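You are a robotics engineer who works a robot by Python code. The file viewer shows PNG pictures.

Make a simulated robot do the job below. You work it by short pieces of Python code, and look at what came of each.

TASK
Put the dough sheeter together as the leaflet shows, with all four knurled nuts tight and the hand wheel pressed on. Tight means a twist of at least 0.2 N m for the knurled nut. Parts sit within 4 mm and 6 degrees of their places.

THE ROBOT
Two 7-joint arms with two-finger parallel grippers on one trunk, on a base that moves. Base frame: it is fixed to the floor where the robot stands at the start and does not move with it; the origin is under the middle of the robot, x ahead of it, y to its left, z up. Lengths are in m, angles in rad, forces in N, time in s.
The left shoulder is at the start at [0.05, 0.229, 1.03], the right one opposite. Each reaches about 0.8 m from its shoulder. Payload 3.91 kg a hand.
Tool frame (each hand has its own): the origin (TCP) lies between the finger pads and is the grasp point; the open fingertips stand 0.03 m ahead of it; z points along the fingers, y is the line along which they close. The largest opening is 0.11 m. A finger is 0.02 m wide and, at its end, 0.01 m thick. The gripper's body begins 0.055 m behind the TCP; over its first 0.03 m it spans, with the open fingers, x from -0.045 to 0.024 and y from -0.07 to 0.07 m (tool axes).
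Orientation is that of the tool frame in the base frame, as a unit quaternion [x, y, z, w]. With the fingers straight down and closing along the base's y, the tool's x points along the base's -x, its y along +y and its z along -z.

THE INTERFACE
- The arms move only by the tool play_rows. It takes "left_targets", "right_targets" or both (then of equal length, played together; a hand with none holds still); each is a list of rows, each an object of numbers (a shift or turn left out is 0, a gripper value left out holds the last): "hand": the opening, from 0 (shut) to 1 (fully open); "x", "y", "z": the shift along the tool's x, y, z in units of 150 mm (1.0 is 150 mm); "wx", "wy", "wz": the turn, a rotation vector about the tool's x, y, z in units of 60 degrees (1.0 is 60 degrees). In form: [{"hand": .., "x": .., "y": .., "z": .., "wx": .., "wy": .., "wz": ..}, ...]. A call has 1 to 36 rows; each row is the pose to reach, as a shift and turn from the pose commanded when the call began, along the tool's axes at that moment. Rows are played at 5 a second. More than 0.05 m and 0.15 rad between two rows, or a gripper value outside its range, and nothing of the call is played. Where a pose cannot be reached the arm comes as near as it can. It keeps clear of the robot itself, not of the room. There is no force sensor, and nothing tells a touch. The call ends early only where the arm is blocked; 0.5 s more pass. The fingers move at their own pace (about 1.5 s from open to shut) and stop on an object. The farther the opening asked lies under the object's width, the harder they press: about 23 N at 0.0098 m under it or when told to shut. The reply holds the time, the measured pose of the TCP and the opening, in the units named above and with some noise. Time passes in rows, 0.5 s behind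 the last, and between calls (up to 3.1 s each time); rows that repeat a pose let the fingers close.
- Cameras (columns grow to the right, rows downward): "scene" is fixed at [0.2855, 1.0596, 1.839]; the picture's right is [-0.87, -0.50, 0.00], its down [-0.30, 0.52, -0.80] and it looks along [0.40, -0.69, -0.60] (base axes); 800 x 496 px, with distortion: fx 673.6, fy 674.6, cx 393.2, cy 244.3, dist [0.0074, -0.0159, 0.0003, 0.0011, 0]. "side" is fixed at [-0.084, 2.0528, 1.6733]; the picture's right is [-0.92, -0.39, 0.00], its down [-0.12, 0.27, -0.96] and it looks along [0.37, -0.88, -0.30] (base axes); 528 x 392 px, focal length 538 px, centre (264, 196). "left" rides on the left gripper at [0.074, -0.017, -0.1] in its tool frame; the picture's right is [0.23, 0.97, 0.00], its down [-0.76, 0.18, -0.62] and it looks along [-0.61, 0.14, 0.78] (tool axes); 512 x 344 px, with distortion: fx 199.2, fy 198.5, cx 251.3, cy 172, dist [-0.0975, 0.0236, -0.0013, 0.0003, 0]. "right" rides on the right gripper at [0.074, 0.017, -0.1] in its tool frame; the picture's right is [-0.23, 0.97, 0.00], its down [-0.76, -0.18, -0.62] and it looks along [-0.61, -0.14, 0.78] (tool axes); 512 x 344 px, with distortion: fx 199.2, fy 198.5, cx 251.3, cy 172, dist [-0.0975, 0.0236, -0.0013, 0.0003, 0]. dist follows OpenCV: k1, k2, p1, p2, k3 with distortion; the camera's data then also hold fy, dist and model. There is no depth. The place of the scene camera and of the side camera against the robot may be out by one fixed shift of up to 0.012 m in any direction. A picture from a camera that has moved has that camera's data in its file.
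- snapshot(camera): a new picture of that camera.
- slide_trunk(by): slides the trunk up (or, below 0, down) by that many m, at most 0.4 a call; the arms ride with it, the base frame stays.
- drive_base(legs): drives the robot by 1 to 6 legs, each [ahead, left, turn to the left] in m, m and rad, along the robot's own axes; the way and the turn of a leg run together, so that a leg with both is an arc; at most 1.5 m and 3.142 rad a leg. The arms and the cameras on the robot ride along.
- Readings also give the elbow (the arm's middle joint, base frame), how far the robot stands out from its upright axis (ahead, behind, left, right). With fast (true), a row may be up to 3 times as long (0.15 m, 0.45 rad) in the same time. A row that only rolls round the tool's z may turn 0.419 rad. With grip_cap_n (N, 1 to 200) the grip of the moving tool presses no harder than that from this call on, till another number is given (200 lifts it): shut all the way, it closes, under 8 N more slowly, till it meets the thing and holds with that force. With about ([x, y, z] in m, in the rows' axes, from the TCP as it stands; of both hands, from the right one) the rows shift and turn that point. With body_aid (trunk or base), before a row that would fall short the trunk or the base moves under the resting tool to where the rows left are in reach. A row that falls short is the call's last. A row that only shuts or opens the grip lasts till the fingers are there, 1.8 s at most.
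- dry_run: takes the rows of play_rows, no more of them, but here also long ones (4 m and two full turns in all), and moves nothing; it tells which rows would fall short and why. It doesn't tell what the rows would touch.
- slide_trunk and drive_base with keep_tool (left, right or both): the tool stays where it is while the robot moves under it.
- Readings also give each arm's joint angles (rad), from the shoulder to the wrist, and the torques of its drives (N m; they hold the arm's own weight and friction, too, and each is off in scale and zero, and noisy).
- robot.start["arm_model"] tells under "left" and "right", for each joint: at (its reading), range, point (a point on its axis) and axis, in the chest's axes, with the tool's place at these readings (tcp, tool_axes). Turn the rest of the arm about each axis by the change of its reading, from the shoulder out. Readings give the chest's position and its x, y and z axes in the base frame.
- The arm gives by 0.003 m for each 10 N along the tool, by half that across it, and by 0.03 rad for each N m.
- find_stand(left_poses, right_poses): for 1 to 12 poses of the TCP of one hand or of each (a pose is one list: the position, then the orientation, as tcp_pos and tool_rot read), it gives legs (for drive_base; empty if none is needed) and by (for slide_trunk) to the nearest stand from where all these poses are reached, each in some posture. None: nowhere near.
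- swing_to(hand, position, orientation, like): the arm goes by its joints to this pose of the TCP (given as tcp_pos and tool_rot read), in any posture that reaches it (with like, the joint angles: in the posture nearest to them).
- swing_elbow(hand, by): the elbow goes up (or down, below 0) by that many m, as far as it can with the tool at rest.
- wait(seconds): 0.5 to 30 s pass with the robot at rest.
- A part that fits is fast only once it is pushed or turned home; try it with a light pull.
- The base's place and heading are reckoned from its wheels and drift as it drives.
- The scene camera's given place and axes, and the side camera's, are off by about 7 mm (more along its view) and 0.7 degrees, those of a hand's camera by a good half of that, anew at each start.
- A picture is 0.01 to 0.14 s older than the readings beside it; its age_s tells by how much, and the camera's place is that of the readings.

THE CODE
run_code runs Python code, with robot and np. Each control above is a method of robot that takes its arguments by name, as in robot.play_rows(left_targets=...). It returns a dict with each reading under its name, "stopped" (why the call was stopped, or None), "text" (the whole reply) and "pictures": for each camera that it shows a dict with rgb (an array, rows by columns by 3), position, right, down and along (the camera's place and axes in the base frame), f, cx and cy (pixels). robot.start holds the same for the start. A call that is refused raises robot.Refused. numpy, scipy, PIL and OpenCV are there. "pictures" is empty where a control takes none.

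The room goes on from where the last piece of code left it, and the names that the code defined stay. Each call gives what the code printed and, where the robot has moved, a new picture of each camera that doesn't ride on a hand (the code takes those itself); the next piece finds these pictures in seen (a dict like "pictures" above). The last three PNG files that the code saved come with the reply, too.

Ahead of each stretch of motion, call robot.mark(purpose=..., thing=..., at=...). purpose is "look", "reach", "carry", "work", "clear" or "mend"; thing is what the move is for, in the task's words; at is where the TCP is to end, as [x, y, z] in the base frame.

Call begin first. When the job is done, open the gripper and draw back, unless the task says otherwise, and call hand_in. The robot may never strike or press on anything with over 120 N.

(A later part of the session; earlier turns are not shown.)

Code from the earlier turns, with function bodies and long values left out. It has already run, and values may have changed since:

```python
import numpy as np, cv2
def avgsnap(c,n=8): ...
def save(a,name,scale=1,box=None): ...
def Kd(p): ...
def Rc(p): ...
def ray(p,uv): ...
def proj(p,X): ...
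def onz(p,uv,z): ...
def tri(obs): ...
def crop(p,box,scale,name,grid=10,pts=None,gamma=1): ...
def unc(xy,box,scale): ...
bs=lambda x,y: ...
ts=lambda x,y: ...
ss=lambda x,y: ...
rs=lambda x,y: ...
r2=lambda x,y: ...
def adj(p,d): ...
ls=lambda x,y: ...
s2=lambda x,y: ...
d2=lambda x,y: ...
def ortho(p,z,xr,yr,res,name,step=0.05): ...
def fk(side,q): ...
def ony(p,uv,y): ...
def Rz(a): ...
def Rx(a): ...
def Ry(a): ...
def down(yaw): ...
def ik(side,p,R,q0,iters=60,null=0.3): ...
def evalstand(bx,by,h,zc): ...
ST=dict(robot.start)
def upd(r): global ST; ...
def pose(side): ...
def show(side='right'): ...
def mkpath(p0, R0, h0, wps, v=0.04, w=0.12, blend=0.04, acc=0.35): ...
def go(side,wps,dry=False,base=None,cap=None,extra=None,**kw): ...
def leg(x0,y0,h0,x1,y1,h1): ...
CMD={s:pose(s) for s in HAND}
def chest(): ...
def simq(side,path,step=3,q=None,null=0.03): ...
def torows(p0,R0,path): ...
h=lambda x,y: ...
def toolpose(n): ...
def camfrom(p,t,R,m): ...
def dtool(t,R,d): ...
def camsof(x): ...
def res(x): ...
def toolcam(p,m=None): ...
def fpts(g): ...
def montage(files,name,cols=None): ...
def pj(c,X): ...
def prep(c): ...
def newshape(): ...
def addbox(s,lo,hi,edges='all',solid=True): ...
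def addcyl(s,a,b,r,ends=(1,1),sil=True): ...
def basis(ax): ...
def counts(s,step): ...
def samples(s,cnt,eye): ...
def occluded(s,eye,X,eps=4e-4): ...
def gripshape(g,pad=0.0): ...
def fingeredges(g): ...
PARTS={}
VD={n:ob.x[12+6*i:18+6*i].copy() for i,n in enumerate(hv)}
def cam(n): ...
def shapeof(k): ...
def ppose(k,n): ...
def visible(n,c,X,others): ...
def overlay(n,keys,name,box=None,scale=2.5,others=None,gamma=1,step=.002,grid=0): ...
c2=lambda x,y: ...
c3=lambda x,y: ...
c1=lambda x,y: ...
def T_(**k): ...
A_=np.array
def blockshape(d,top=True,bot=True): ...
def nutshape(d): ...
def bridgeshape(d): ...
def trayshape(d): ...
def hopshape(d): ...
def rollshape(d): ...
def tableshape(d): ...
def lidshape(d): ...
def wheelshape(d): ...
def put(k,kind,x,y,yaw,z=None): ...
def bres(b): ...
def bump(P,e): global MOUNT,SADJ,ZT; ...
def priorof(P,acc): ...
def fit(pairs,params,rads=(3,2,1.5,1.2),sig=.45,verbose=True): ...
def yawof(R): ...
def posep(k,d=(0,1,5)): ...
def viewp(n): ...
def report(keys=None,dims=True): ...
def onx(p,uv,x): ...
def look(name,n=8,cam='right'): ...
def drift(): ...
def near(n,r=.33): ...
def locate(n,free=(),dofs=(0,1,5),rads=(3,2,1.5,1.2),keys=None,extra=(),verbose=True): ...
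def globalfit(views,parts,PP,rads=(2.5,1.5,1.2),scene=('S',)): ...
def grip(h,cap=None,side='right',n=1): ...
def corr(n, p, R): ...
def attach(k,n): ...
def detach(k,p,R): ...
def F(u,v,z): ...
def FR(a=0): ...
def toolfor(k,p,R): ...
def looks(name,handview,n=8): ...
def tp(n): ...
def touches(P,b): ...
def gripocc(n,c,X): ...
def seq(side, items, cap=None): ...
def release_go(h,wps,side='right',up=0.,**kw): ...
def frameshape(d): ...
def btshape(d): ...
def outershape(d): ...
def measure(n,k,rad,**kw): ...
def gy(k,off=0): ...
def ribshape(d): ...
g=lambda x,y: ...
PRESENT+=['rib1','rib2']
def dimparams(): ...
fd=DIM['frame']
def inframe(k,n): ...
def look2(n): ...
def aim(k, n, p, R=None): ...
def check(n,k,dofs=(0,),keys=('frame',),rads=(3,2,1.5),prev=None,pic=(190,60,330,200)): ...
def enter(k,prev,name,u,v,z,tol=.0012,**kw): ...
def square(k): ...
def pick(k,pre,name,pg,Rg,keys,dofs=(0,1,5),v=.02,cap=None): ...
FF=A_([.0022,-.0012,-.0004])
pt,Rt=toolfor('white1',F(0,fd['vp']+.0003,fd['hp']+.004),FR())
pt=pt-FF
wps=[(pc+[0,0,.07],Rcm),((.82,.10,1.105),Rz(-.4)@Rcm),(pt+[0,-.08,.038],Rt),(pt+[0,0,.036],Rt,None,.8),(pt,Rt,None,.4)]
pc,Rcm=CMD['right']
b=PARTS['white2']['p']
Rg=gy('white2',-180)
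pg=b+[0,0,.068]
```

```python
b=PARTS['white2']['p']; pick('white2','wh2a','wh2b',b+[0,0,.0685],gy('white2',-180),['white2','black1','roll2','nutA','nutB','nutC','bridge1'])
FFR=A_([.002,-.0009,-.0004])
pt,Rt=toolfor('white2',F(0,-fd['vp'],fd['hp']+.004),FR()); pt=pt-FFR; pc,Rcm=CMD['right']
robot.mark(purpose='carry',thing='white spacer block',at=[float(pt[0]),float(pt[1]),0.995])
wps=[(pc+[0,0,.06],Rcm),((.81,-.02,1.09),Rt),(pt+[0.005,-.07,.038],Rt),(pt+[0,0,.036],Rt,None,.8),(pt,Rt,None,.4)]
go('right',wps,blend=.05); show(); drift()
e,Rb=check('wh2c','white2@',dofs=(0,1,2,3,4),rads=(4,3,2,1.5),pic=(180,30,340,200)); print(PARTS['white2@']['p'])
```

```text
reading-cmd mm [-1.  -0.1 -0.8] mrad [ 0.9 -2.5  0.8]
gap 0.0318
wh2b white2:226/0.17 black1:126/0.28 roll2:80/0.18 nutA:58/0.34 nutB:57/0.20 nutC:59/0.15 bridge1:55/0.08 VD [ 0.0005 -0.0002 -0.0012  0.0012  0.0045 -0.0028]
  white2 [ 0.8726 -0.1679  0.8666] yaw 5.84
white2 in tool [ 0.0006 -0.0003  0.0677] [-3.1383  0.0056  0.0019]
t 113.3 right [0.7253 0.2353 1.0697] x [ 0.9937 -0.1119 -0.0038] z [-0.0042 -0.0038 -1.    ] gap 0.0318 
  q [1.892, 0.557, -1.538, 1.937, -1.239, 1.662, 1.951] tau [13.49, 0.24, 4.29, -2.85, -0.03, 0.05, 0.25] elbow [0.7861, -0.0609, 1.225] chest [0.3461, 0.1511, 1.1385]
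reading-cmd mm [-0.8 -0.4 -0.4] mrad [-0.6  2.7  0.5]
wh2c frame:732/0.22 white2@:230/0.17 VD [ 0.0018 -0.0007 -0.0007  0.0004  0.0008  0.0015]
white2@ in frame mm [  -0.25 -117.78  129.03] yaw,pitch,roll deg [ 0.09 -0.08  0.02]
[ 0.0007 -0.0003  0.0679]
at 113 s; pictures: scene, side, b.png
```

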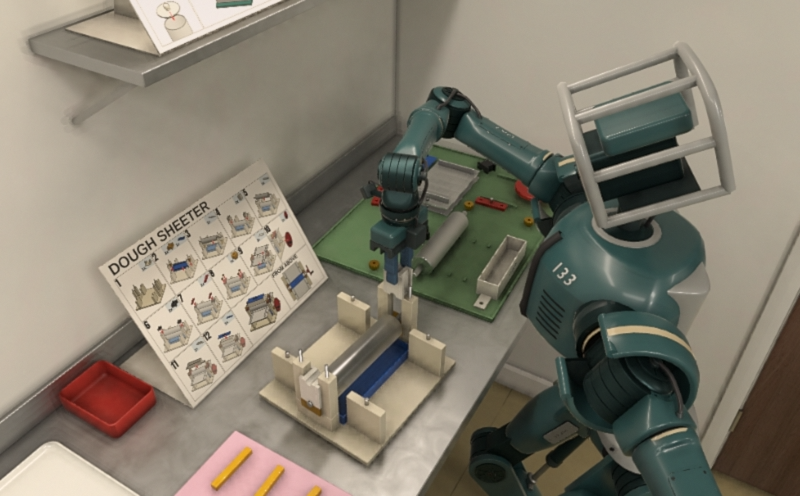

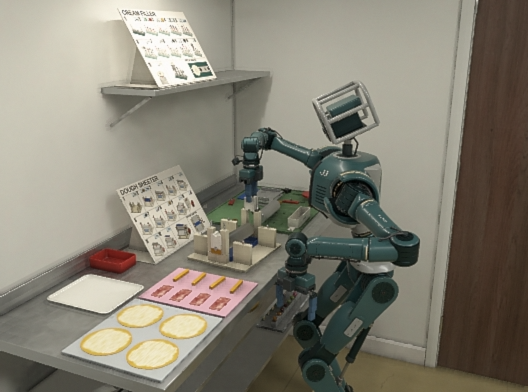

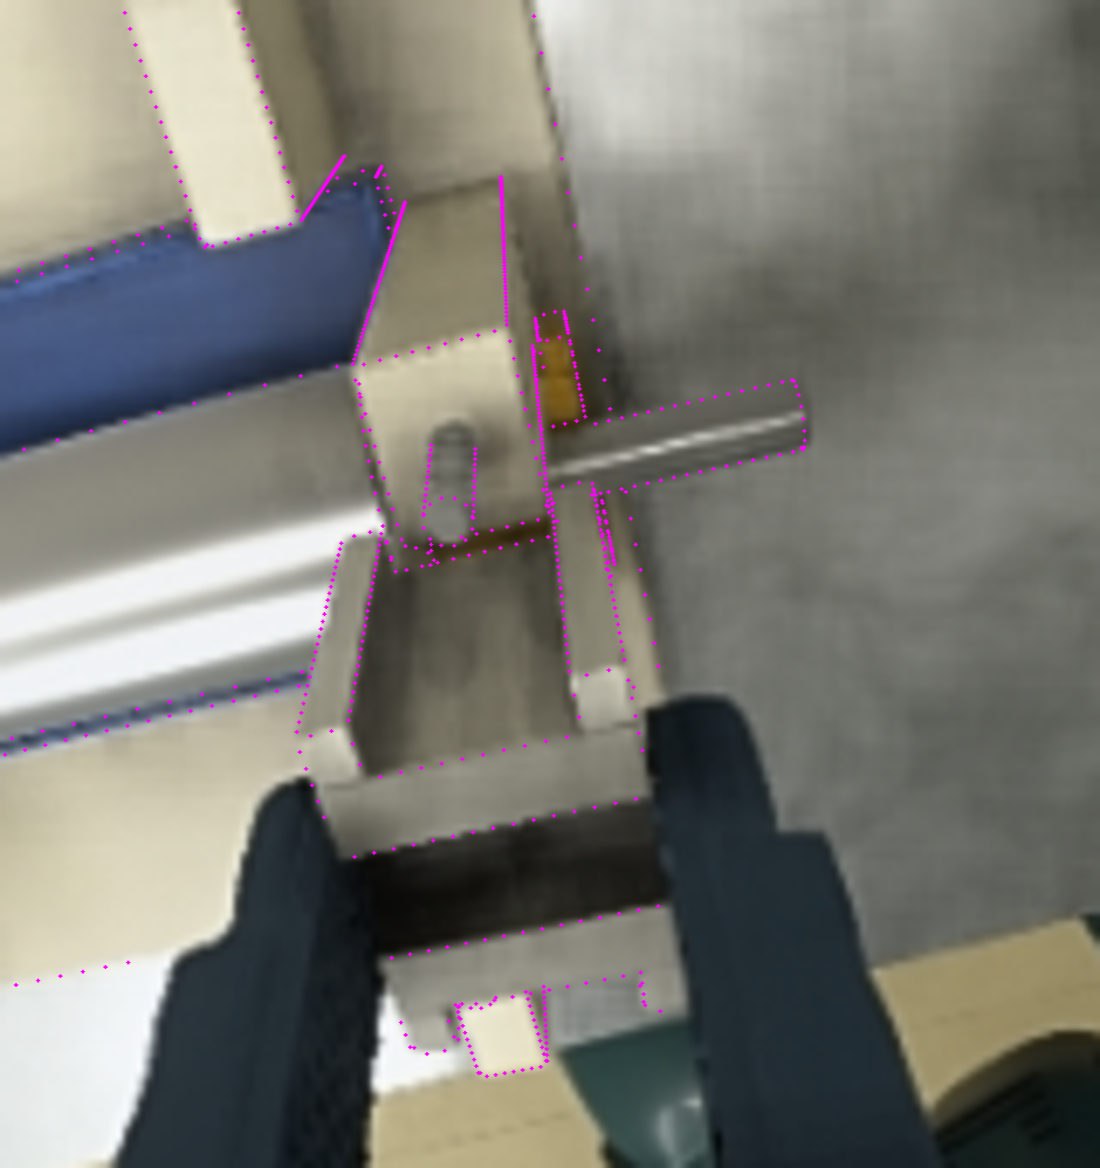

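```python
ok=enter('white2@','wh2c','wh2d',0,-fd['vp'],fd['hp']-.006,pic=None)
if ok:
    pa,Ra_=aim('white2@','wh2d',F(0,-fd['vp'],.085)); pb,_=aim('white2@','wh2d',F(0,-fd['vp'],.0552))
    go('right',[(pa,Ra_),(pb,Ra_,None,.6)],v=.012); drift(); print(ST['right_joint torques'])
    e,Rb=check('wh2e','white2@',prev='wh2d',dofs=(0,2),pic=None); print(PARTS['white2@']['p'])
    if abs(e[2]-.0557)<.0012:
        pc,Rcm=CMD['right']; robot.mark(purpose='clear',thing='white spacer block',at=[float(pc[0]),float(pc[1]),1.07])
        detach('white2',F(e[0],e[1],.0557),FR())
        b=PARTS['roll2']['p']; Rg=gy('roll2',-90); pg=b+[0,0,.0185]
        robot.mark(purpose='reach',thing='upper roller',at=[float(a) for a in pg])
        release_go(.39,[(pc+[0,0,.08],Rcm,.39,.8),((.76,.10,1.07),Rz(.6)@Rcm,.48),(pg+[0,.02,.09],Rg,.53),(pg+[0,0,.052],Rg,.53,.7)],blend=.02); show(); drift()
        look2('r2a'); locate('r2a',free=['roll2'],keys=['roll2','hopper','black1','nutA','nutB','nutC','nutD','bridge1']); report(['roll2'],False); overlay('r2a',PRESENT,'a.png',(0,0,512,260),2.9,gamma=.8,step=.003)
```

```text
reading-cmd mm [-0.3  0.   0.5] mrad [-0.6  2.7  0.5]
wh2d frame:756/0.21 white2@:218/0.22 VD [ 0.002  -0.0004 -0.0006  0.0005  0.0007  0.0012]
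white2@ in frame mm [   0.17 -117.64  119.6 ] yaw,pitch,roll deg [ 0.07 -0.09  0.03]
entered [ 0.0006 -0.0003  0.0679]
reading-cmd mm [-1.2 -0.5  1. ] mrad [-0.6  2.7 -1.5]
[12.93, -0.93, 3.29, -1.11, -0.21, 0.2, 0.32]
wh2e frame:654/0.24 white2@:126/0.23 VD [ 0.0021 -0.0011  0.      0.0015  0.0012  0.0012]
white2@ in frame mm [  -0.5  -118.7    55.06] yaw,pitch,roll deg [ 0.07 -0.06  0.08]
[ 0.0001 -0.0003  0.0686]
t 122.2 right [ 0.7832 -0.0732  0.9602] x [-0.017   0.9999 -0.0014] z [ 0.0014 -0.0014 -1.    ] gap 0.0579 
  q [1.536, 1.67, -1.497, 2.262, -1.545, 1.599, -0.557] tau [4.27, 0.48, 3.54, -0.53, 0.0, 0.03, 0.3] elbow [0.6109, -0.3206, 1.1405] chest [0.3472, 0.1513, 1.1397]
reading-cmd mm [-0.5 -0.8 -1. ] mrad [-1.4 -1.4  2. ]
r2a roll2:63/0.10 hopper:310/0.12 black1:93/0.09 VD [-0.0002  0.0005 -0.0013 -0.005  -0.0016  0.0005]
   roll2 [ 0.7839 -0.0722  0.8907] yaw 0.75
at 122 s; pictures: scene, side, a.png
```

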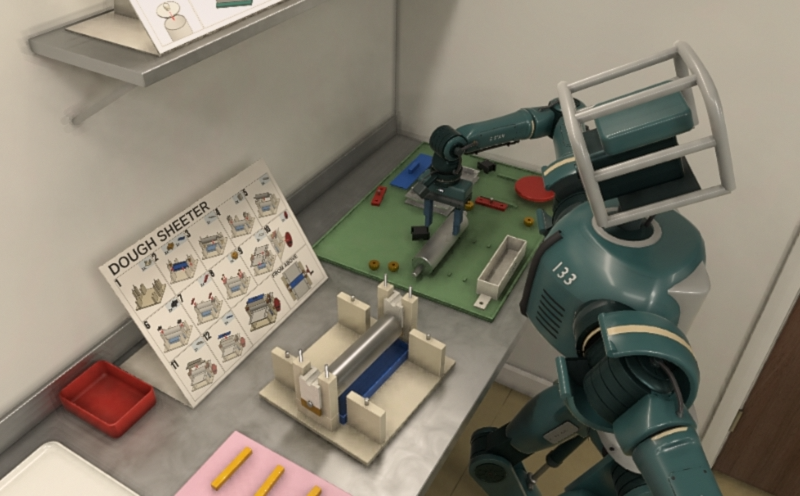

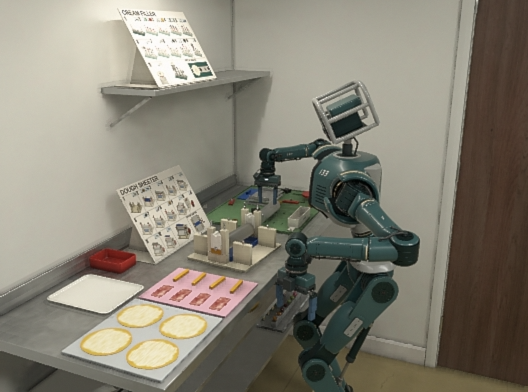

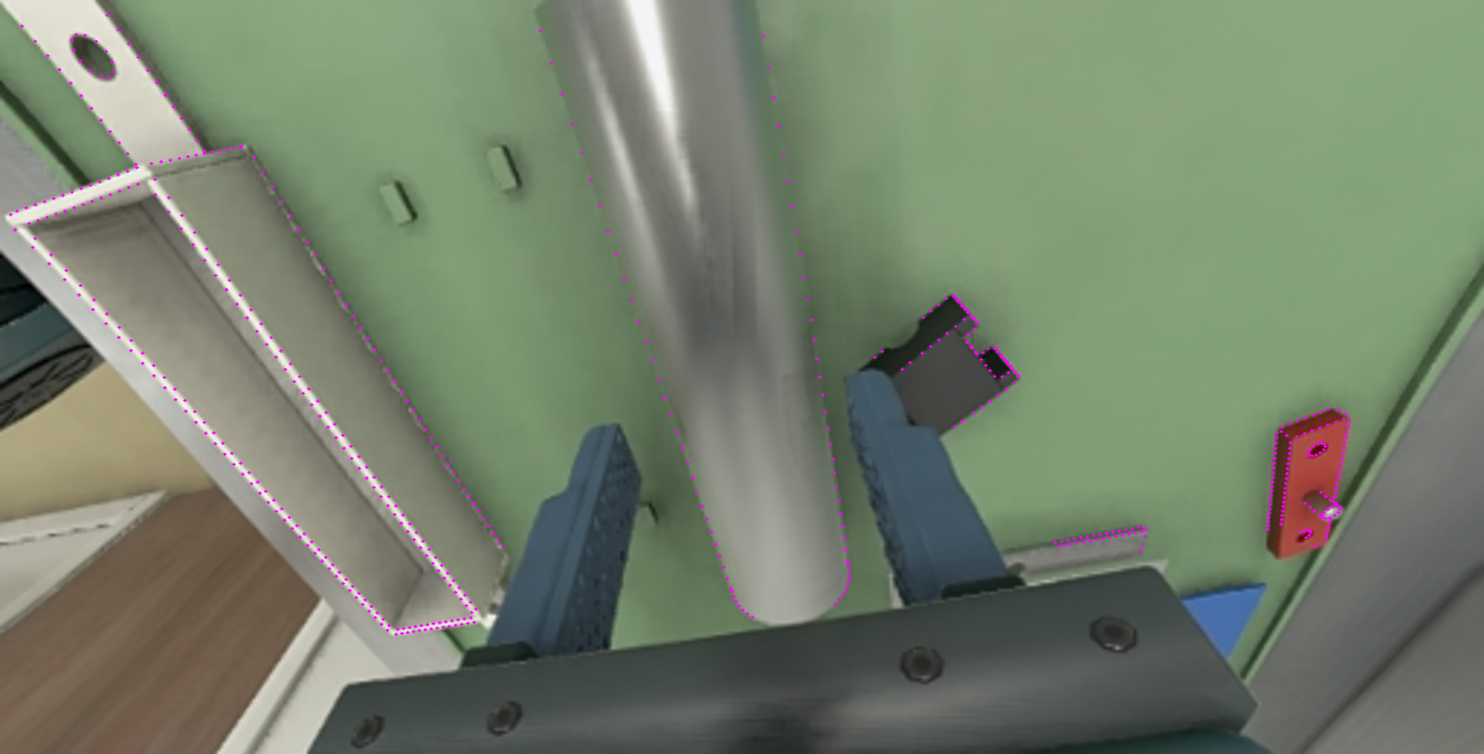

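```python
b=PARTS['roll2']['p']; pick('roll2','r2a','r2b',b+[0,0,.0185],gy('roll2',-90),['roll2','hopper','black1','bridge2'],dofs=(0,5)); looks('r2bs','r2b')
square('roll2@')
pt,Rt=toolfor('roll2',F(0,0,.141),FR()); pt=pt-[.001,-.0005,-.0008]; pc,Rcm=CMD['right']
robot.mark(purpose='carry',thing='upper roller',at=[float(pt[0]),float(pt[1]),0.998])
wps=[(pc+[0,0,.07],Rcm,None,.7),((.775,-.02,1.085),Rcm),((.75,.2,1.09),Rt),(A_([pt[0],pt[1],1.088]),Rt),(pt,Rt,None,.6)]
go('right',wps,blend=.03,v=.035); show(); drift()
look2('r2c'); looks('r2cs','r2c',24)
acc,sd=fit([('r2c','frame'),('r2c','roll2@'),('r2cs','roll2@')],viewp('r2c')+posep('roll2@',(0,1,2,4,5)),(4,3,2,1.5)); print(acc,sd)
inframe('roll2@','r2c'); overlay('r2c',PRESENT,'a.png',(0,0,512,260),2.9,gamma=1,step=.003); overlay('r2cs',PRESENT,'b.png',(285,330,355,400),15,gamma=.9,step=.003)
```

```text
reading-cmd mm [-0.6 -0.7 -1.2] mrad [-2.2  4.   4.4]
gap 0.0497
r2b roll2:26/0.11 hopper:153/0.13 black1:110/0.13 bridge2:95/0.26 VD [ 0.0002 -0.0003 -0.0005 -0.001   0.0034  0.0014]
   roll2 [ 0.7842 -0.0722  0.8907] yaw 0.65
roll2 in tool [ 0.0007 -0.      0.0193] [ 2.2141  2.2198 -0.001 ]
t 130.2 right [0.7383 0.3517 1.0335] x [0.1102 0.9939 0.0055] z [-0.0025  0.0058 -1.    ] gap 0.0497 
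  q [1.747, 0.208, -1.531, 1.538, -1.401, 1.648, 0.319] tau [22.16, 1.34, 6.62, -2.28, -0.01, -0.03, 0.36] elbow [0.7825, 0.0559, 1.1941] chest [0.3476, 0.1511, 1.1415]
reading-cmd mm [-2.2 -0.2 -0.1] mrad [ 1.8  3.  -3.9]
r2c frame:279/0.21 roll2@:35/0.09 VD [ 0.0013  0.0009 -0.001   0.0036  0.0006 -0.0045]
r2cs roll2@:111/0.25 VD None
[ 0.0013  0.0009 -0.001   0.0036  0.0006 -0.0045 -0.0016 -0.      0.0006 -0.0009 -0.0026] [0.0002 0.0002 0.0002 0.0018 0.0013 0.0007 0.0005 0.0001 0.0004 0.0052 0.002 ]
roll2@ in frame mm [  0.14  -0.   140.23] yaw,pitch,roll deg [-0.11  0.06  0.15]
at 130 s; pictures: scene, side, a.png, b.png
```

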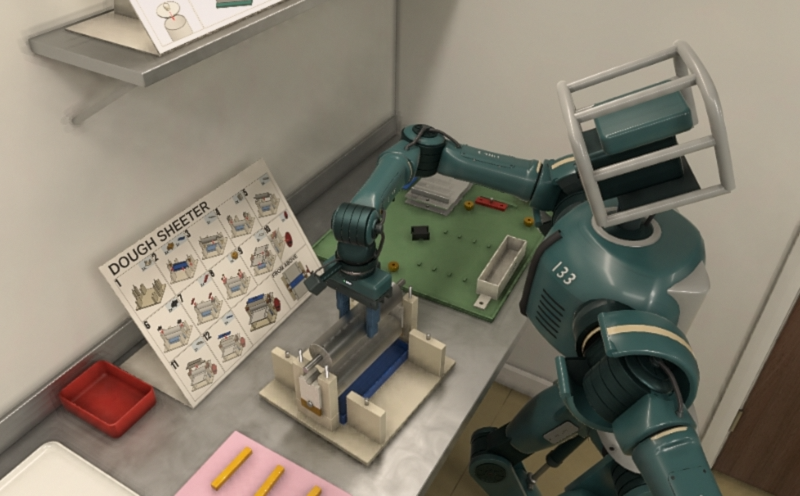

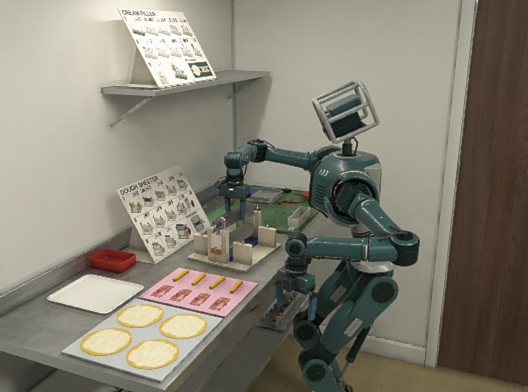

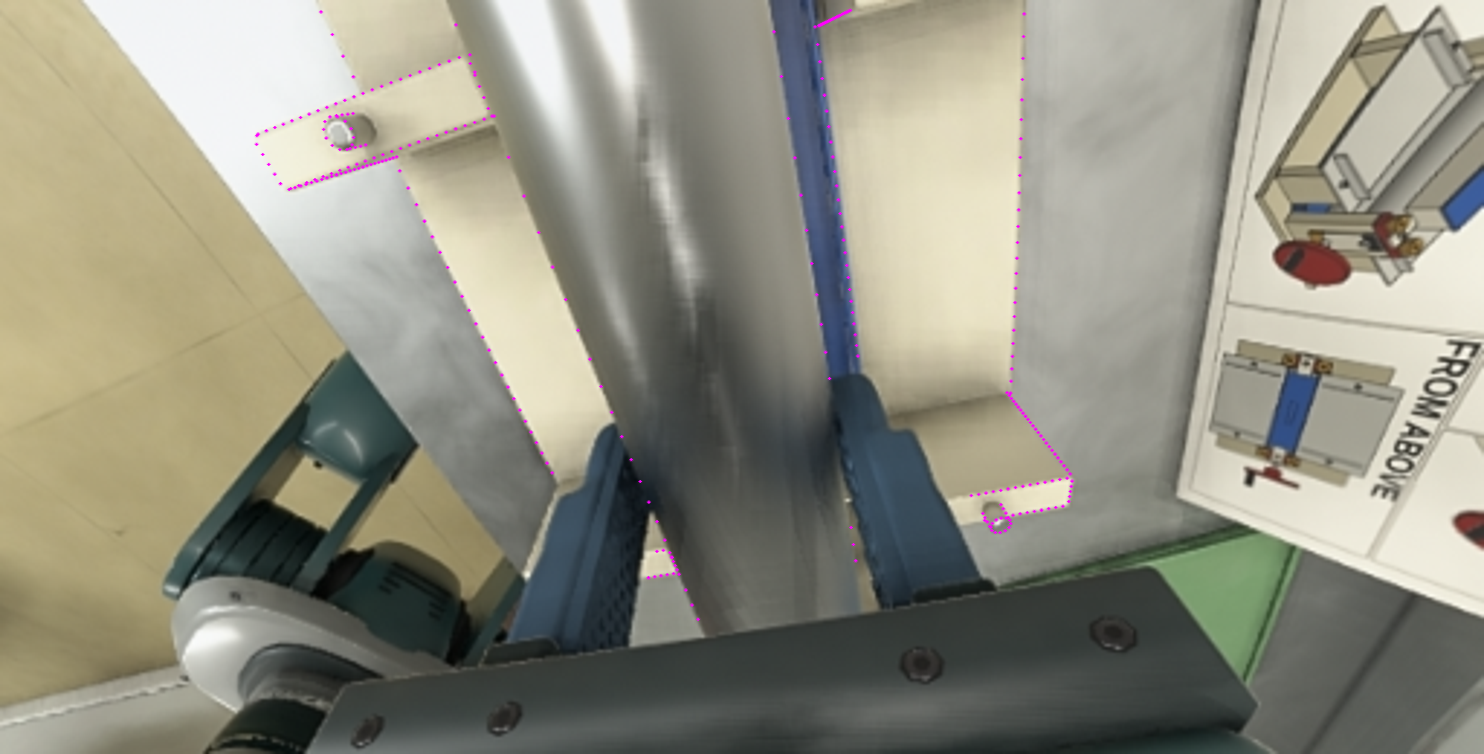

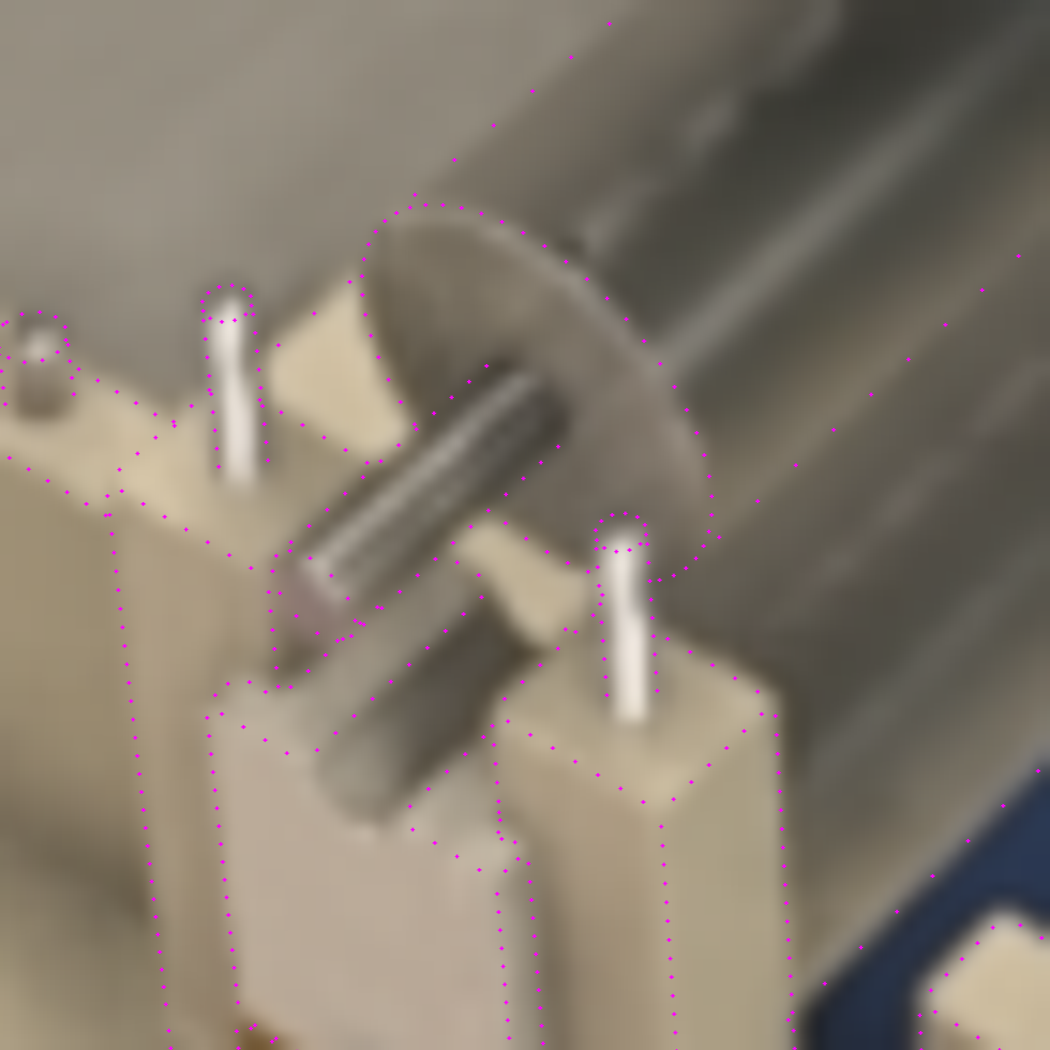

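```python
PARTS['roll2@']['p'][0]+=.001
pa,Ra_=aim('roll2@','r2c',F(0,-.0003,.136)); pb,_=aim('roll2@','r2c',F(0,-.0003,.1063))
go('right',[(pa,Ra_),(pb,Ra_)],v=.007,blend=.003); show(); drift()
look2('r2d'); looks('r2ds','r2d',12); VD['r2d']=VD['r2c'].copy()
acc,sd=fit([('r2d','frame'),('r2d','roll2@'),('r2ds','roll2@')],viewp('r2d')+posep('roll2@',(2,4)),(4,2,1.5)); print(acc)
e,Rb=inframe('roll2@','r2d'); overlay('r2ds',PRESENT,'b.png',(280,270,430,420),7.5,gamma=.9,step=.003)
```

```text
t 132.1 right [0.7396 0.3493 1.    ] x [0.1102 0.9939 0.0055] z [-0.0025  0.0058 -1.    ] gap 0.0497 
  q [1.696, 0.22, -1.567, 1.569, -1.449, 1.597, 0.332] tau [20.77, 0.05, 5.94, -1.92, -0.02, 0.05, 0.18] elbow [0.7871, 0.0529, 1.1786] chest [0.3475, 0.1511, 1.1415]
reading-cmd mm [-0.6 -1.3  0.3] mrad [ 1.8  3.  -3.9]
r2d frame:318/0.23 roll2@:36/0.15 VD [ 0.0016  0.0003  0.0006  0.0035  0.0021 -0.0044]
r2ds roll2@:87/0.31 VD None
[ 0.0003 -0.0006  0.0016 -0.0001  0.0014  0.0001  0.0002  0.0027]
roll2@ in frame mm [  0.29  -0.9  107.68] yaw,pitch,roll deg [-0.1   0.14  0.29]
at 132 s; pictures: scene, side, b.png
```

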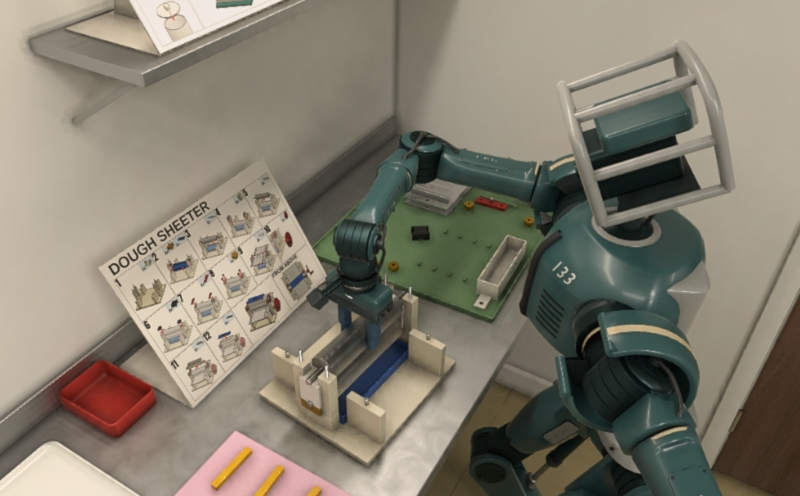

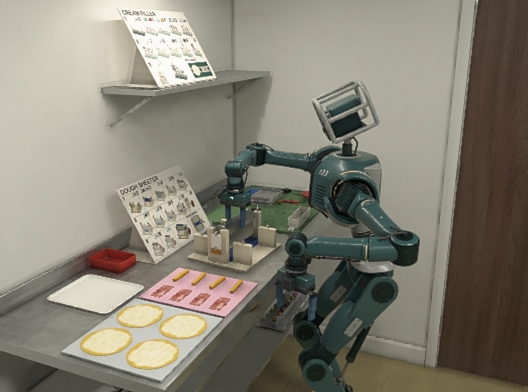

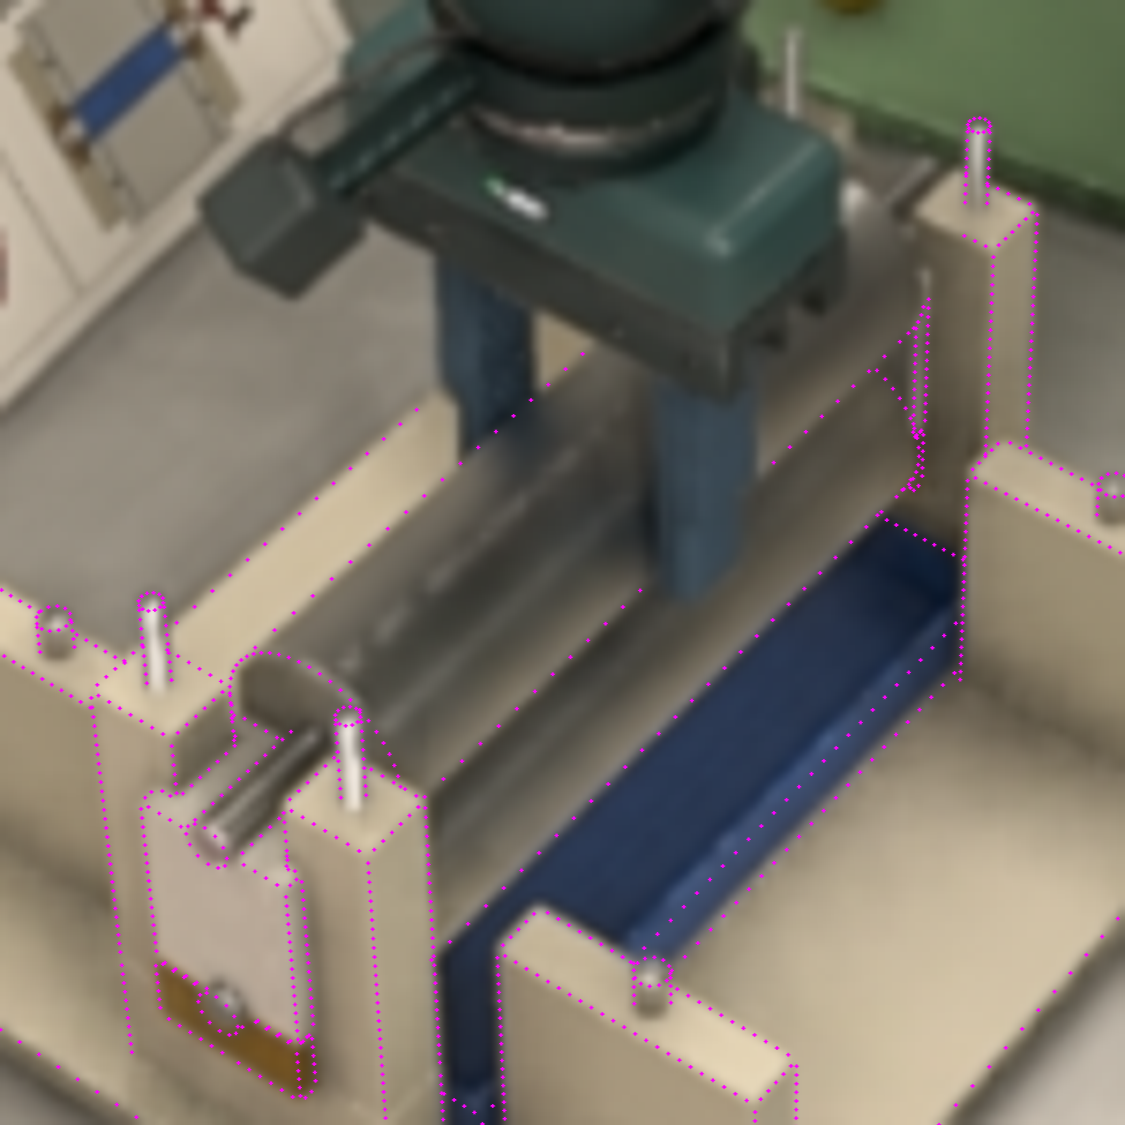

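```python
pc,Rcm=CMD['right']
robot.mark(purpose='clear',thing='upper roller',at=[float(pc[0]),float(pc[1]),1.07])
release_go(.58,[(pc+[0,0,.045],Rcm),(pc+[.005,-.012,.076],Rcm,.5)],up=-.0005); drift()
detach('roll2',F(0,-.0005,.107),FR())
look2('r2e'); looks('r2es','r2e',12); locate('r2e',keys=['frame'])
fit([('r2e','roll2!'),('r2es','roll2!')],posep('roll2!',(0,1,2,3,5)),(2,1.5)); inframe('roll2!','r2e'); overlay('r2e',PRESENT,'a.png',(100,0,400,240),4.5,step=.003)
b=PARTS['black1']['p']; Rg=gy('black1',-180); pg=b+[0,0,.019-.0065+.03]
robot.mark(purpose='reach',thing='black cap block',at=[float(a) for a in pg])
go('right',[((.79,.12,1.07),Rz(-.45)@Rcm,.42),(pg+[0,0.01,.10],Rg,.39),(pg+[0,0,.035],Rg,.39,.7)],blend=.05); show(); drift()
look2('k1a'); locate('k1a',free=['black1'],keys=['black1','hopper','nutA','nutB','nutC','nutD','bridge1','table1']); report(['black1'],False); overlay('k1a',PRESENT,'b.png',(0,0,512,260),2.9,gamma=.8,step=.003)
```

```text
reading-cmd mm [-1.  -1.4 -0.6] mrad [ 1.6  0.1 -1.1]
r2e frame:445/0.23 VD [ 0.0016 -0.      0.0003  0.0034 -0.0015 -0.0051]
r2e roll2!:108/0.21 VD [ 0.0016 -0.      0.0003  0.0034 -0.0015 -0.0051]
r2es roll2!:120/0.26 VD None
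roll2! in frame mm [ -0.5   -1.25 107.29] yaw,pitch,roll deg [-0.14 -0.03 -0.31]
t 138.4 right [ 0.8503 -0.0981  0.9442] x [0.8329 0.5535 0.0019] z [ 0.0019  0.0006 -1.    ] gap 0.0436 
  q [1.55, 1.588, -1.573, 1.991, -1.581, 1.55, 0.257] tau [5.87, 0.57, 3.67, -0.31, -0.02, -0.05, 0.24] elbow [0.6339, -0.3093, 1.1395] chest [0.3472, 0.151, 1.1414]
reading-cmd mm [ 0.2 -0.3  0.1] mrad [ 0.6 -1.9 -0.2]
k1a black1:166/0.22 hopper:56/0.15 nutA:69/0.23 nutB:48/0.28 nutC:8/0.76 table1:211/0.41 VD [ 0.0006  0.0011 -0.0014 -0.004  -0.0023  0.0006]
  black1 [ 0.8501 -0.0968  0.8666] yaw 33.53
at 138 s; pictures: scene, side, a.png, b.png
```

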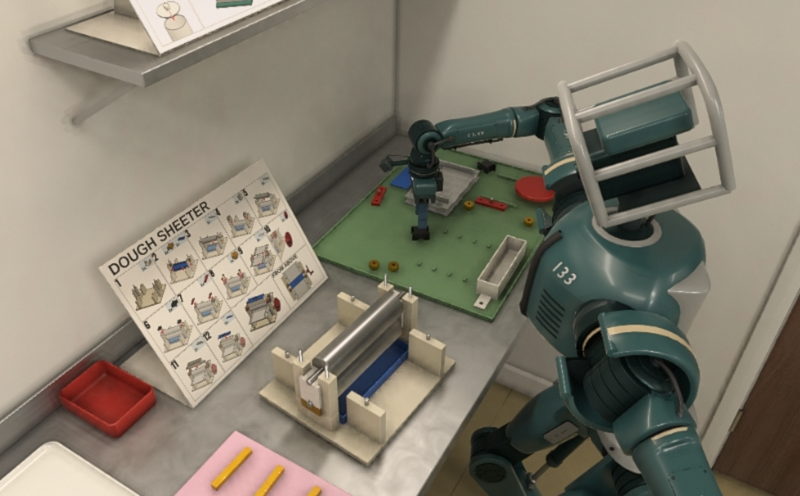

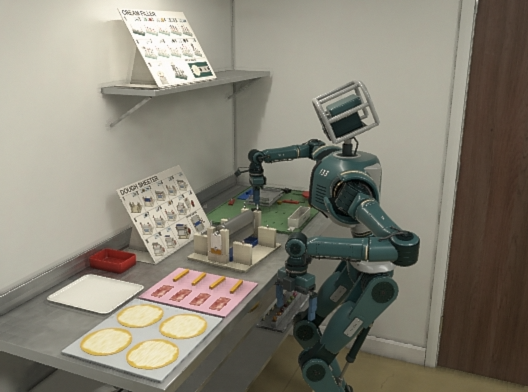

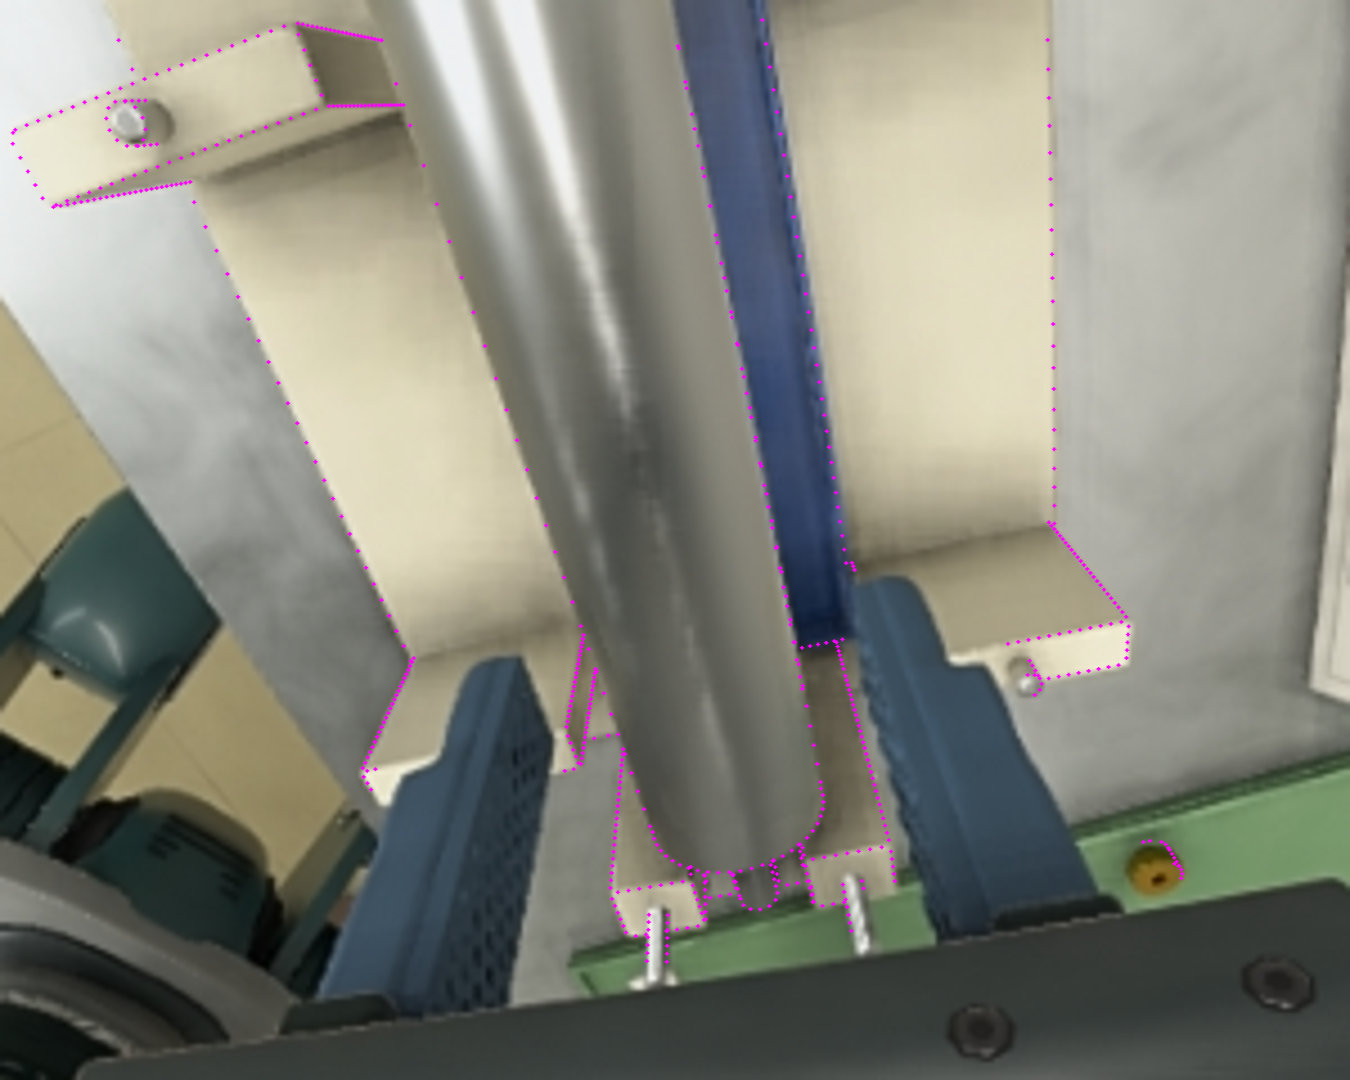

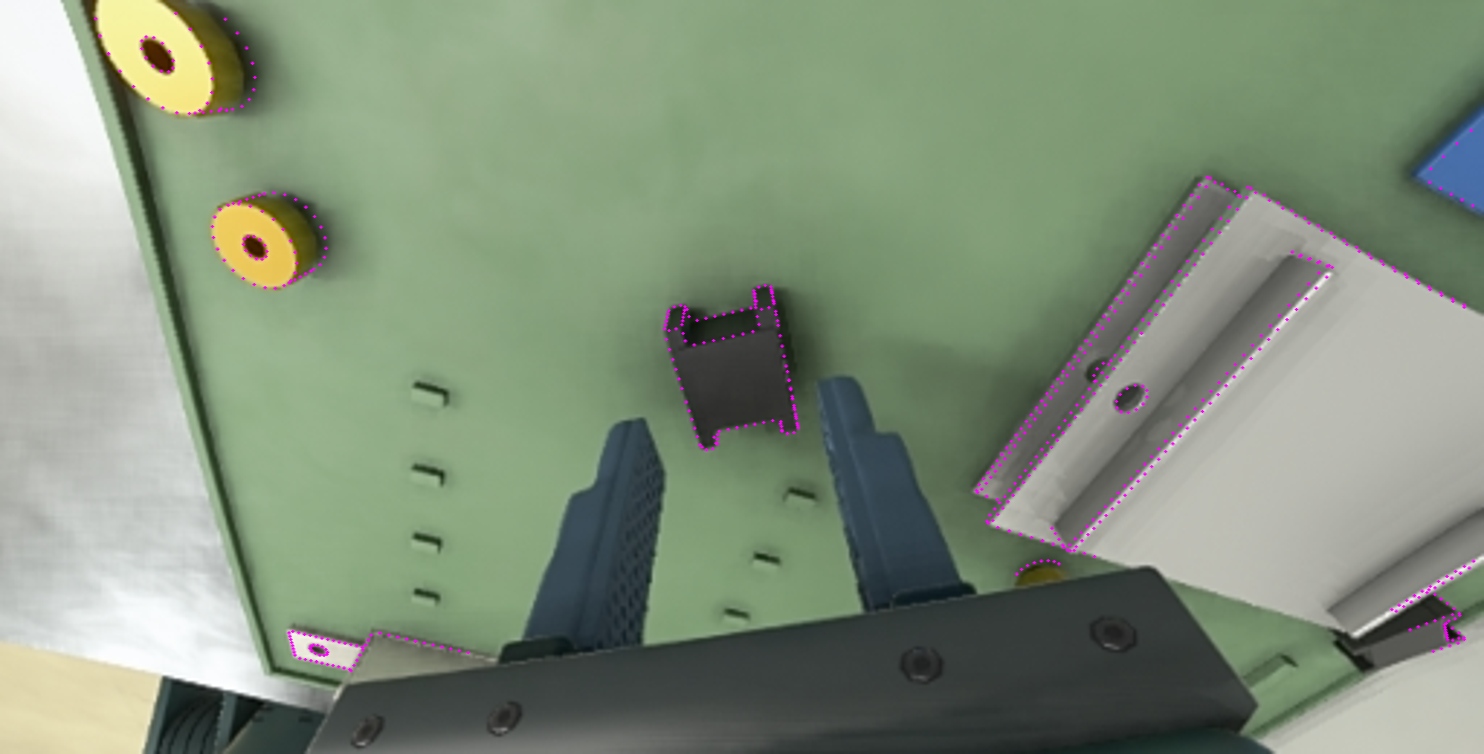

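```python
b=PARTS['black1']['p']; pick('black1','k1a','k1b',b+[0,0,.019-.0062+.03],gy('black1',-180),['black1','nutA','nutB','table1','hopper'])
pt,Rt=toolfor('black1',F(0,fd['vp'],fd['hp']+.004),FR()); pt=pt-A_([.0024,-.0011,-.0003]); pc,Rcm=CMD['right']
robot.mark(purpose='carry',thing='black cap block',at=[float(pt[0]),float(pt[1]),1.037])
wps=[(pc+[0,0,.07],Rcm),((.815,.08,1.08),Rz(-.4)@Rcm),(pt+[0,-.08,.040],Rt),(pt+[0,0,.038],Rt,None,.8),(pt,Rt,None,.4)]
go('right',wps,blend=.05); show(); drift()
e,Rb=check('k1c','black1@',dofs=(0,1,2,3,4),rads=(4,3,2,1.5)); print(PARTS['black1@']['p'])
```

```text
reading-cmd mm [ 1.1 -1.  -1. ] mrad [ 4.2 -1.9  4. ]
gap 0.0311
k1b black1:149/0.25 nutA:78/0.24 nutB:31/0.33 table1:123/0.24 hopper:3/0.80 VD [ 0.0006  0.0008 -0.0014 -0.0021  0.0012  0.0045]
  black1 [ 0.8504 -0.0969  0.8666] yaw 33.62
black1 in tool [0.0004 0.0001 0.0428] [ 3.1381  0.0035 -0.0029]
t 145.5 right [0.7503 0.4701 1.0448] x [ 0.9944 -0.1058 -0.0023] z [-0.0017  0.0061 -1.    ] gap 0.0311 
  q [1.756, -0.236, -1.531, 0.827, -1.431, 1.684, 1.623] tau [17.58, 0.85, 2.73, -1.68, 0.03, 0.21, 0.15] elbow [0.7163, 0.1744, 1.1979] chest [0.3477, 0.1507, 1.1401]
reading-cmd mm [-1.4 -0.4 -0.3] mrad [2.4 0.2 0.9]
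k1c frame:412/0.25 black1@:144/0.29 VD [ 0.0012 -0.0005 -0.001  -0.     -0.001  -0.0039]
black1@ in frame mm [ -1.59 118.63 127.93] yaw,pitch,roll deg [-0.24 -1.3  -0.26]
[ 0.     -0.0001  0.0437]
at 145 s; pictures: scene, side, b.png
```

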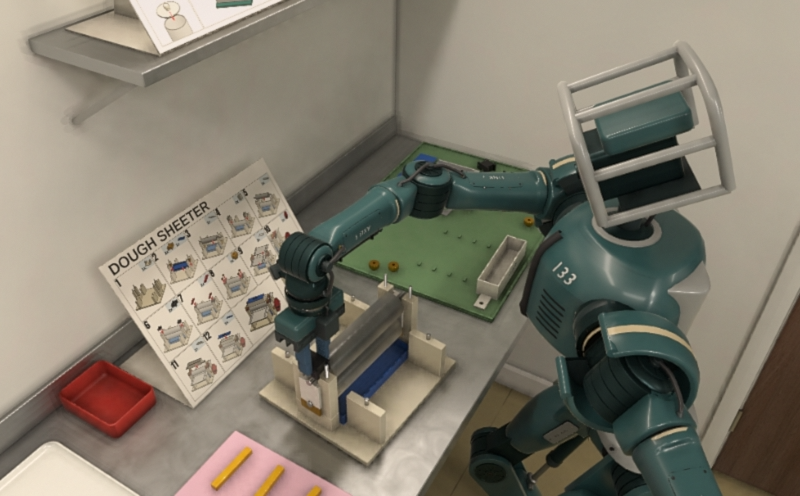

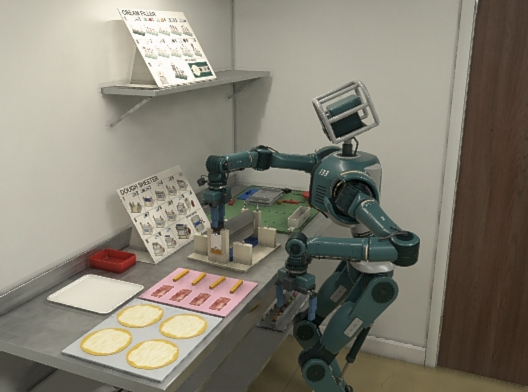

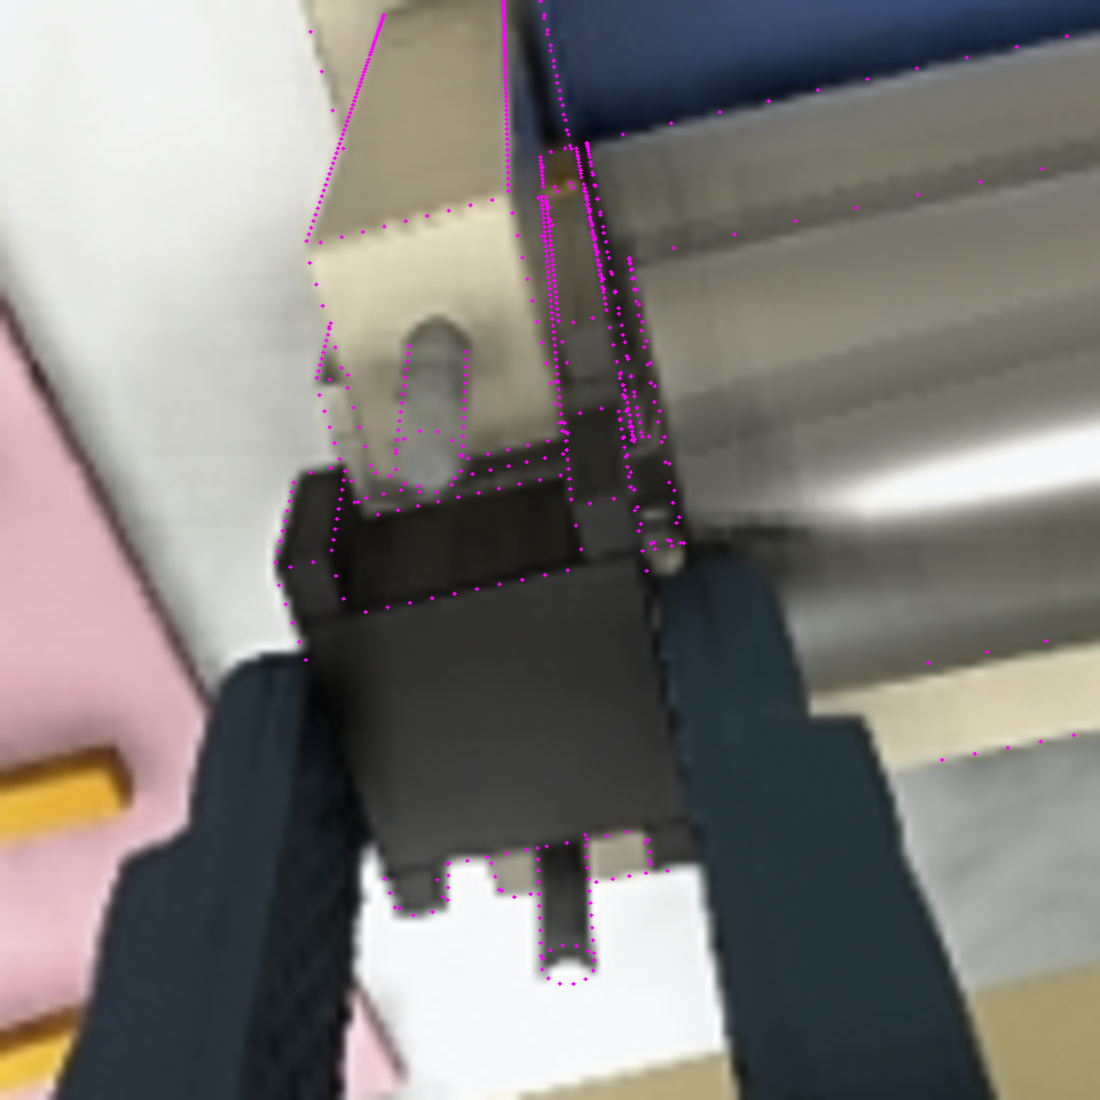

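```python
PARTS['black1@']['R']=Rx(np.pi); PARTS['black1@']['p']=A_([.0004,0,.0431])
fit([('k1c','black1@')],posep('black1@',(0,1)),(2,1.5)); e,Rb=inframe('black1@','k1c')
pa,Ra_=aim('black1@','k1c',F(0,fd['vp'],fd['hp']+.002)); pb,_=aim('black1@','k1c',F(0,fd['vp'],.121))
seq('right',[(pa,Ra_,0.),(pa,Ra_,0.)]+mkpath(pa,Ra_,0.,[(pb,Ra_)],v=.004)); drift(); print(ST['right_joint torques'])
e,Rb=check('k1d','black1@',prev='k1c',dofs=(0,)); print(PARTS['black1@']['p'])
```

```text
k1c black1@:143/0.32 VD [ 0.0012 -0.0005 -0.001  -0.     -0.001  -0.0039]
black1@ in frame mm [ -1.59 118.61 128.53] yaw,pitch,roll deg [-0.1   0.05  0.2 ]
reading-cmd mm [-0.7  0.   0.4] mrad [2.5 2.2 0.9]
[16.17, 1.71, 2.14, -1.75, -0.38, -0.3, 0.19]
k1d frame:449/0.24 black1@:136/0.48 VD [ 0.002  -0.0008 -0.0002  0.0007  0.0031 -0.0027]
black1@ in frame mm [  0.56 117.8  121.81] yaw,pitch,roll deg [-0.03  0.29  0.22]
[-0.0001 -0.      0.0431]
at 147 s; pictures: scene, side, b.png
```

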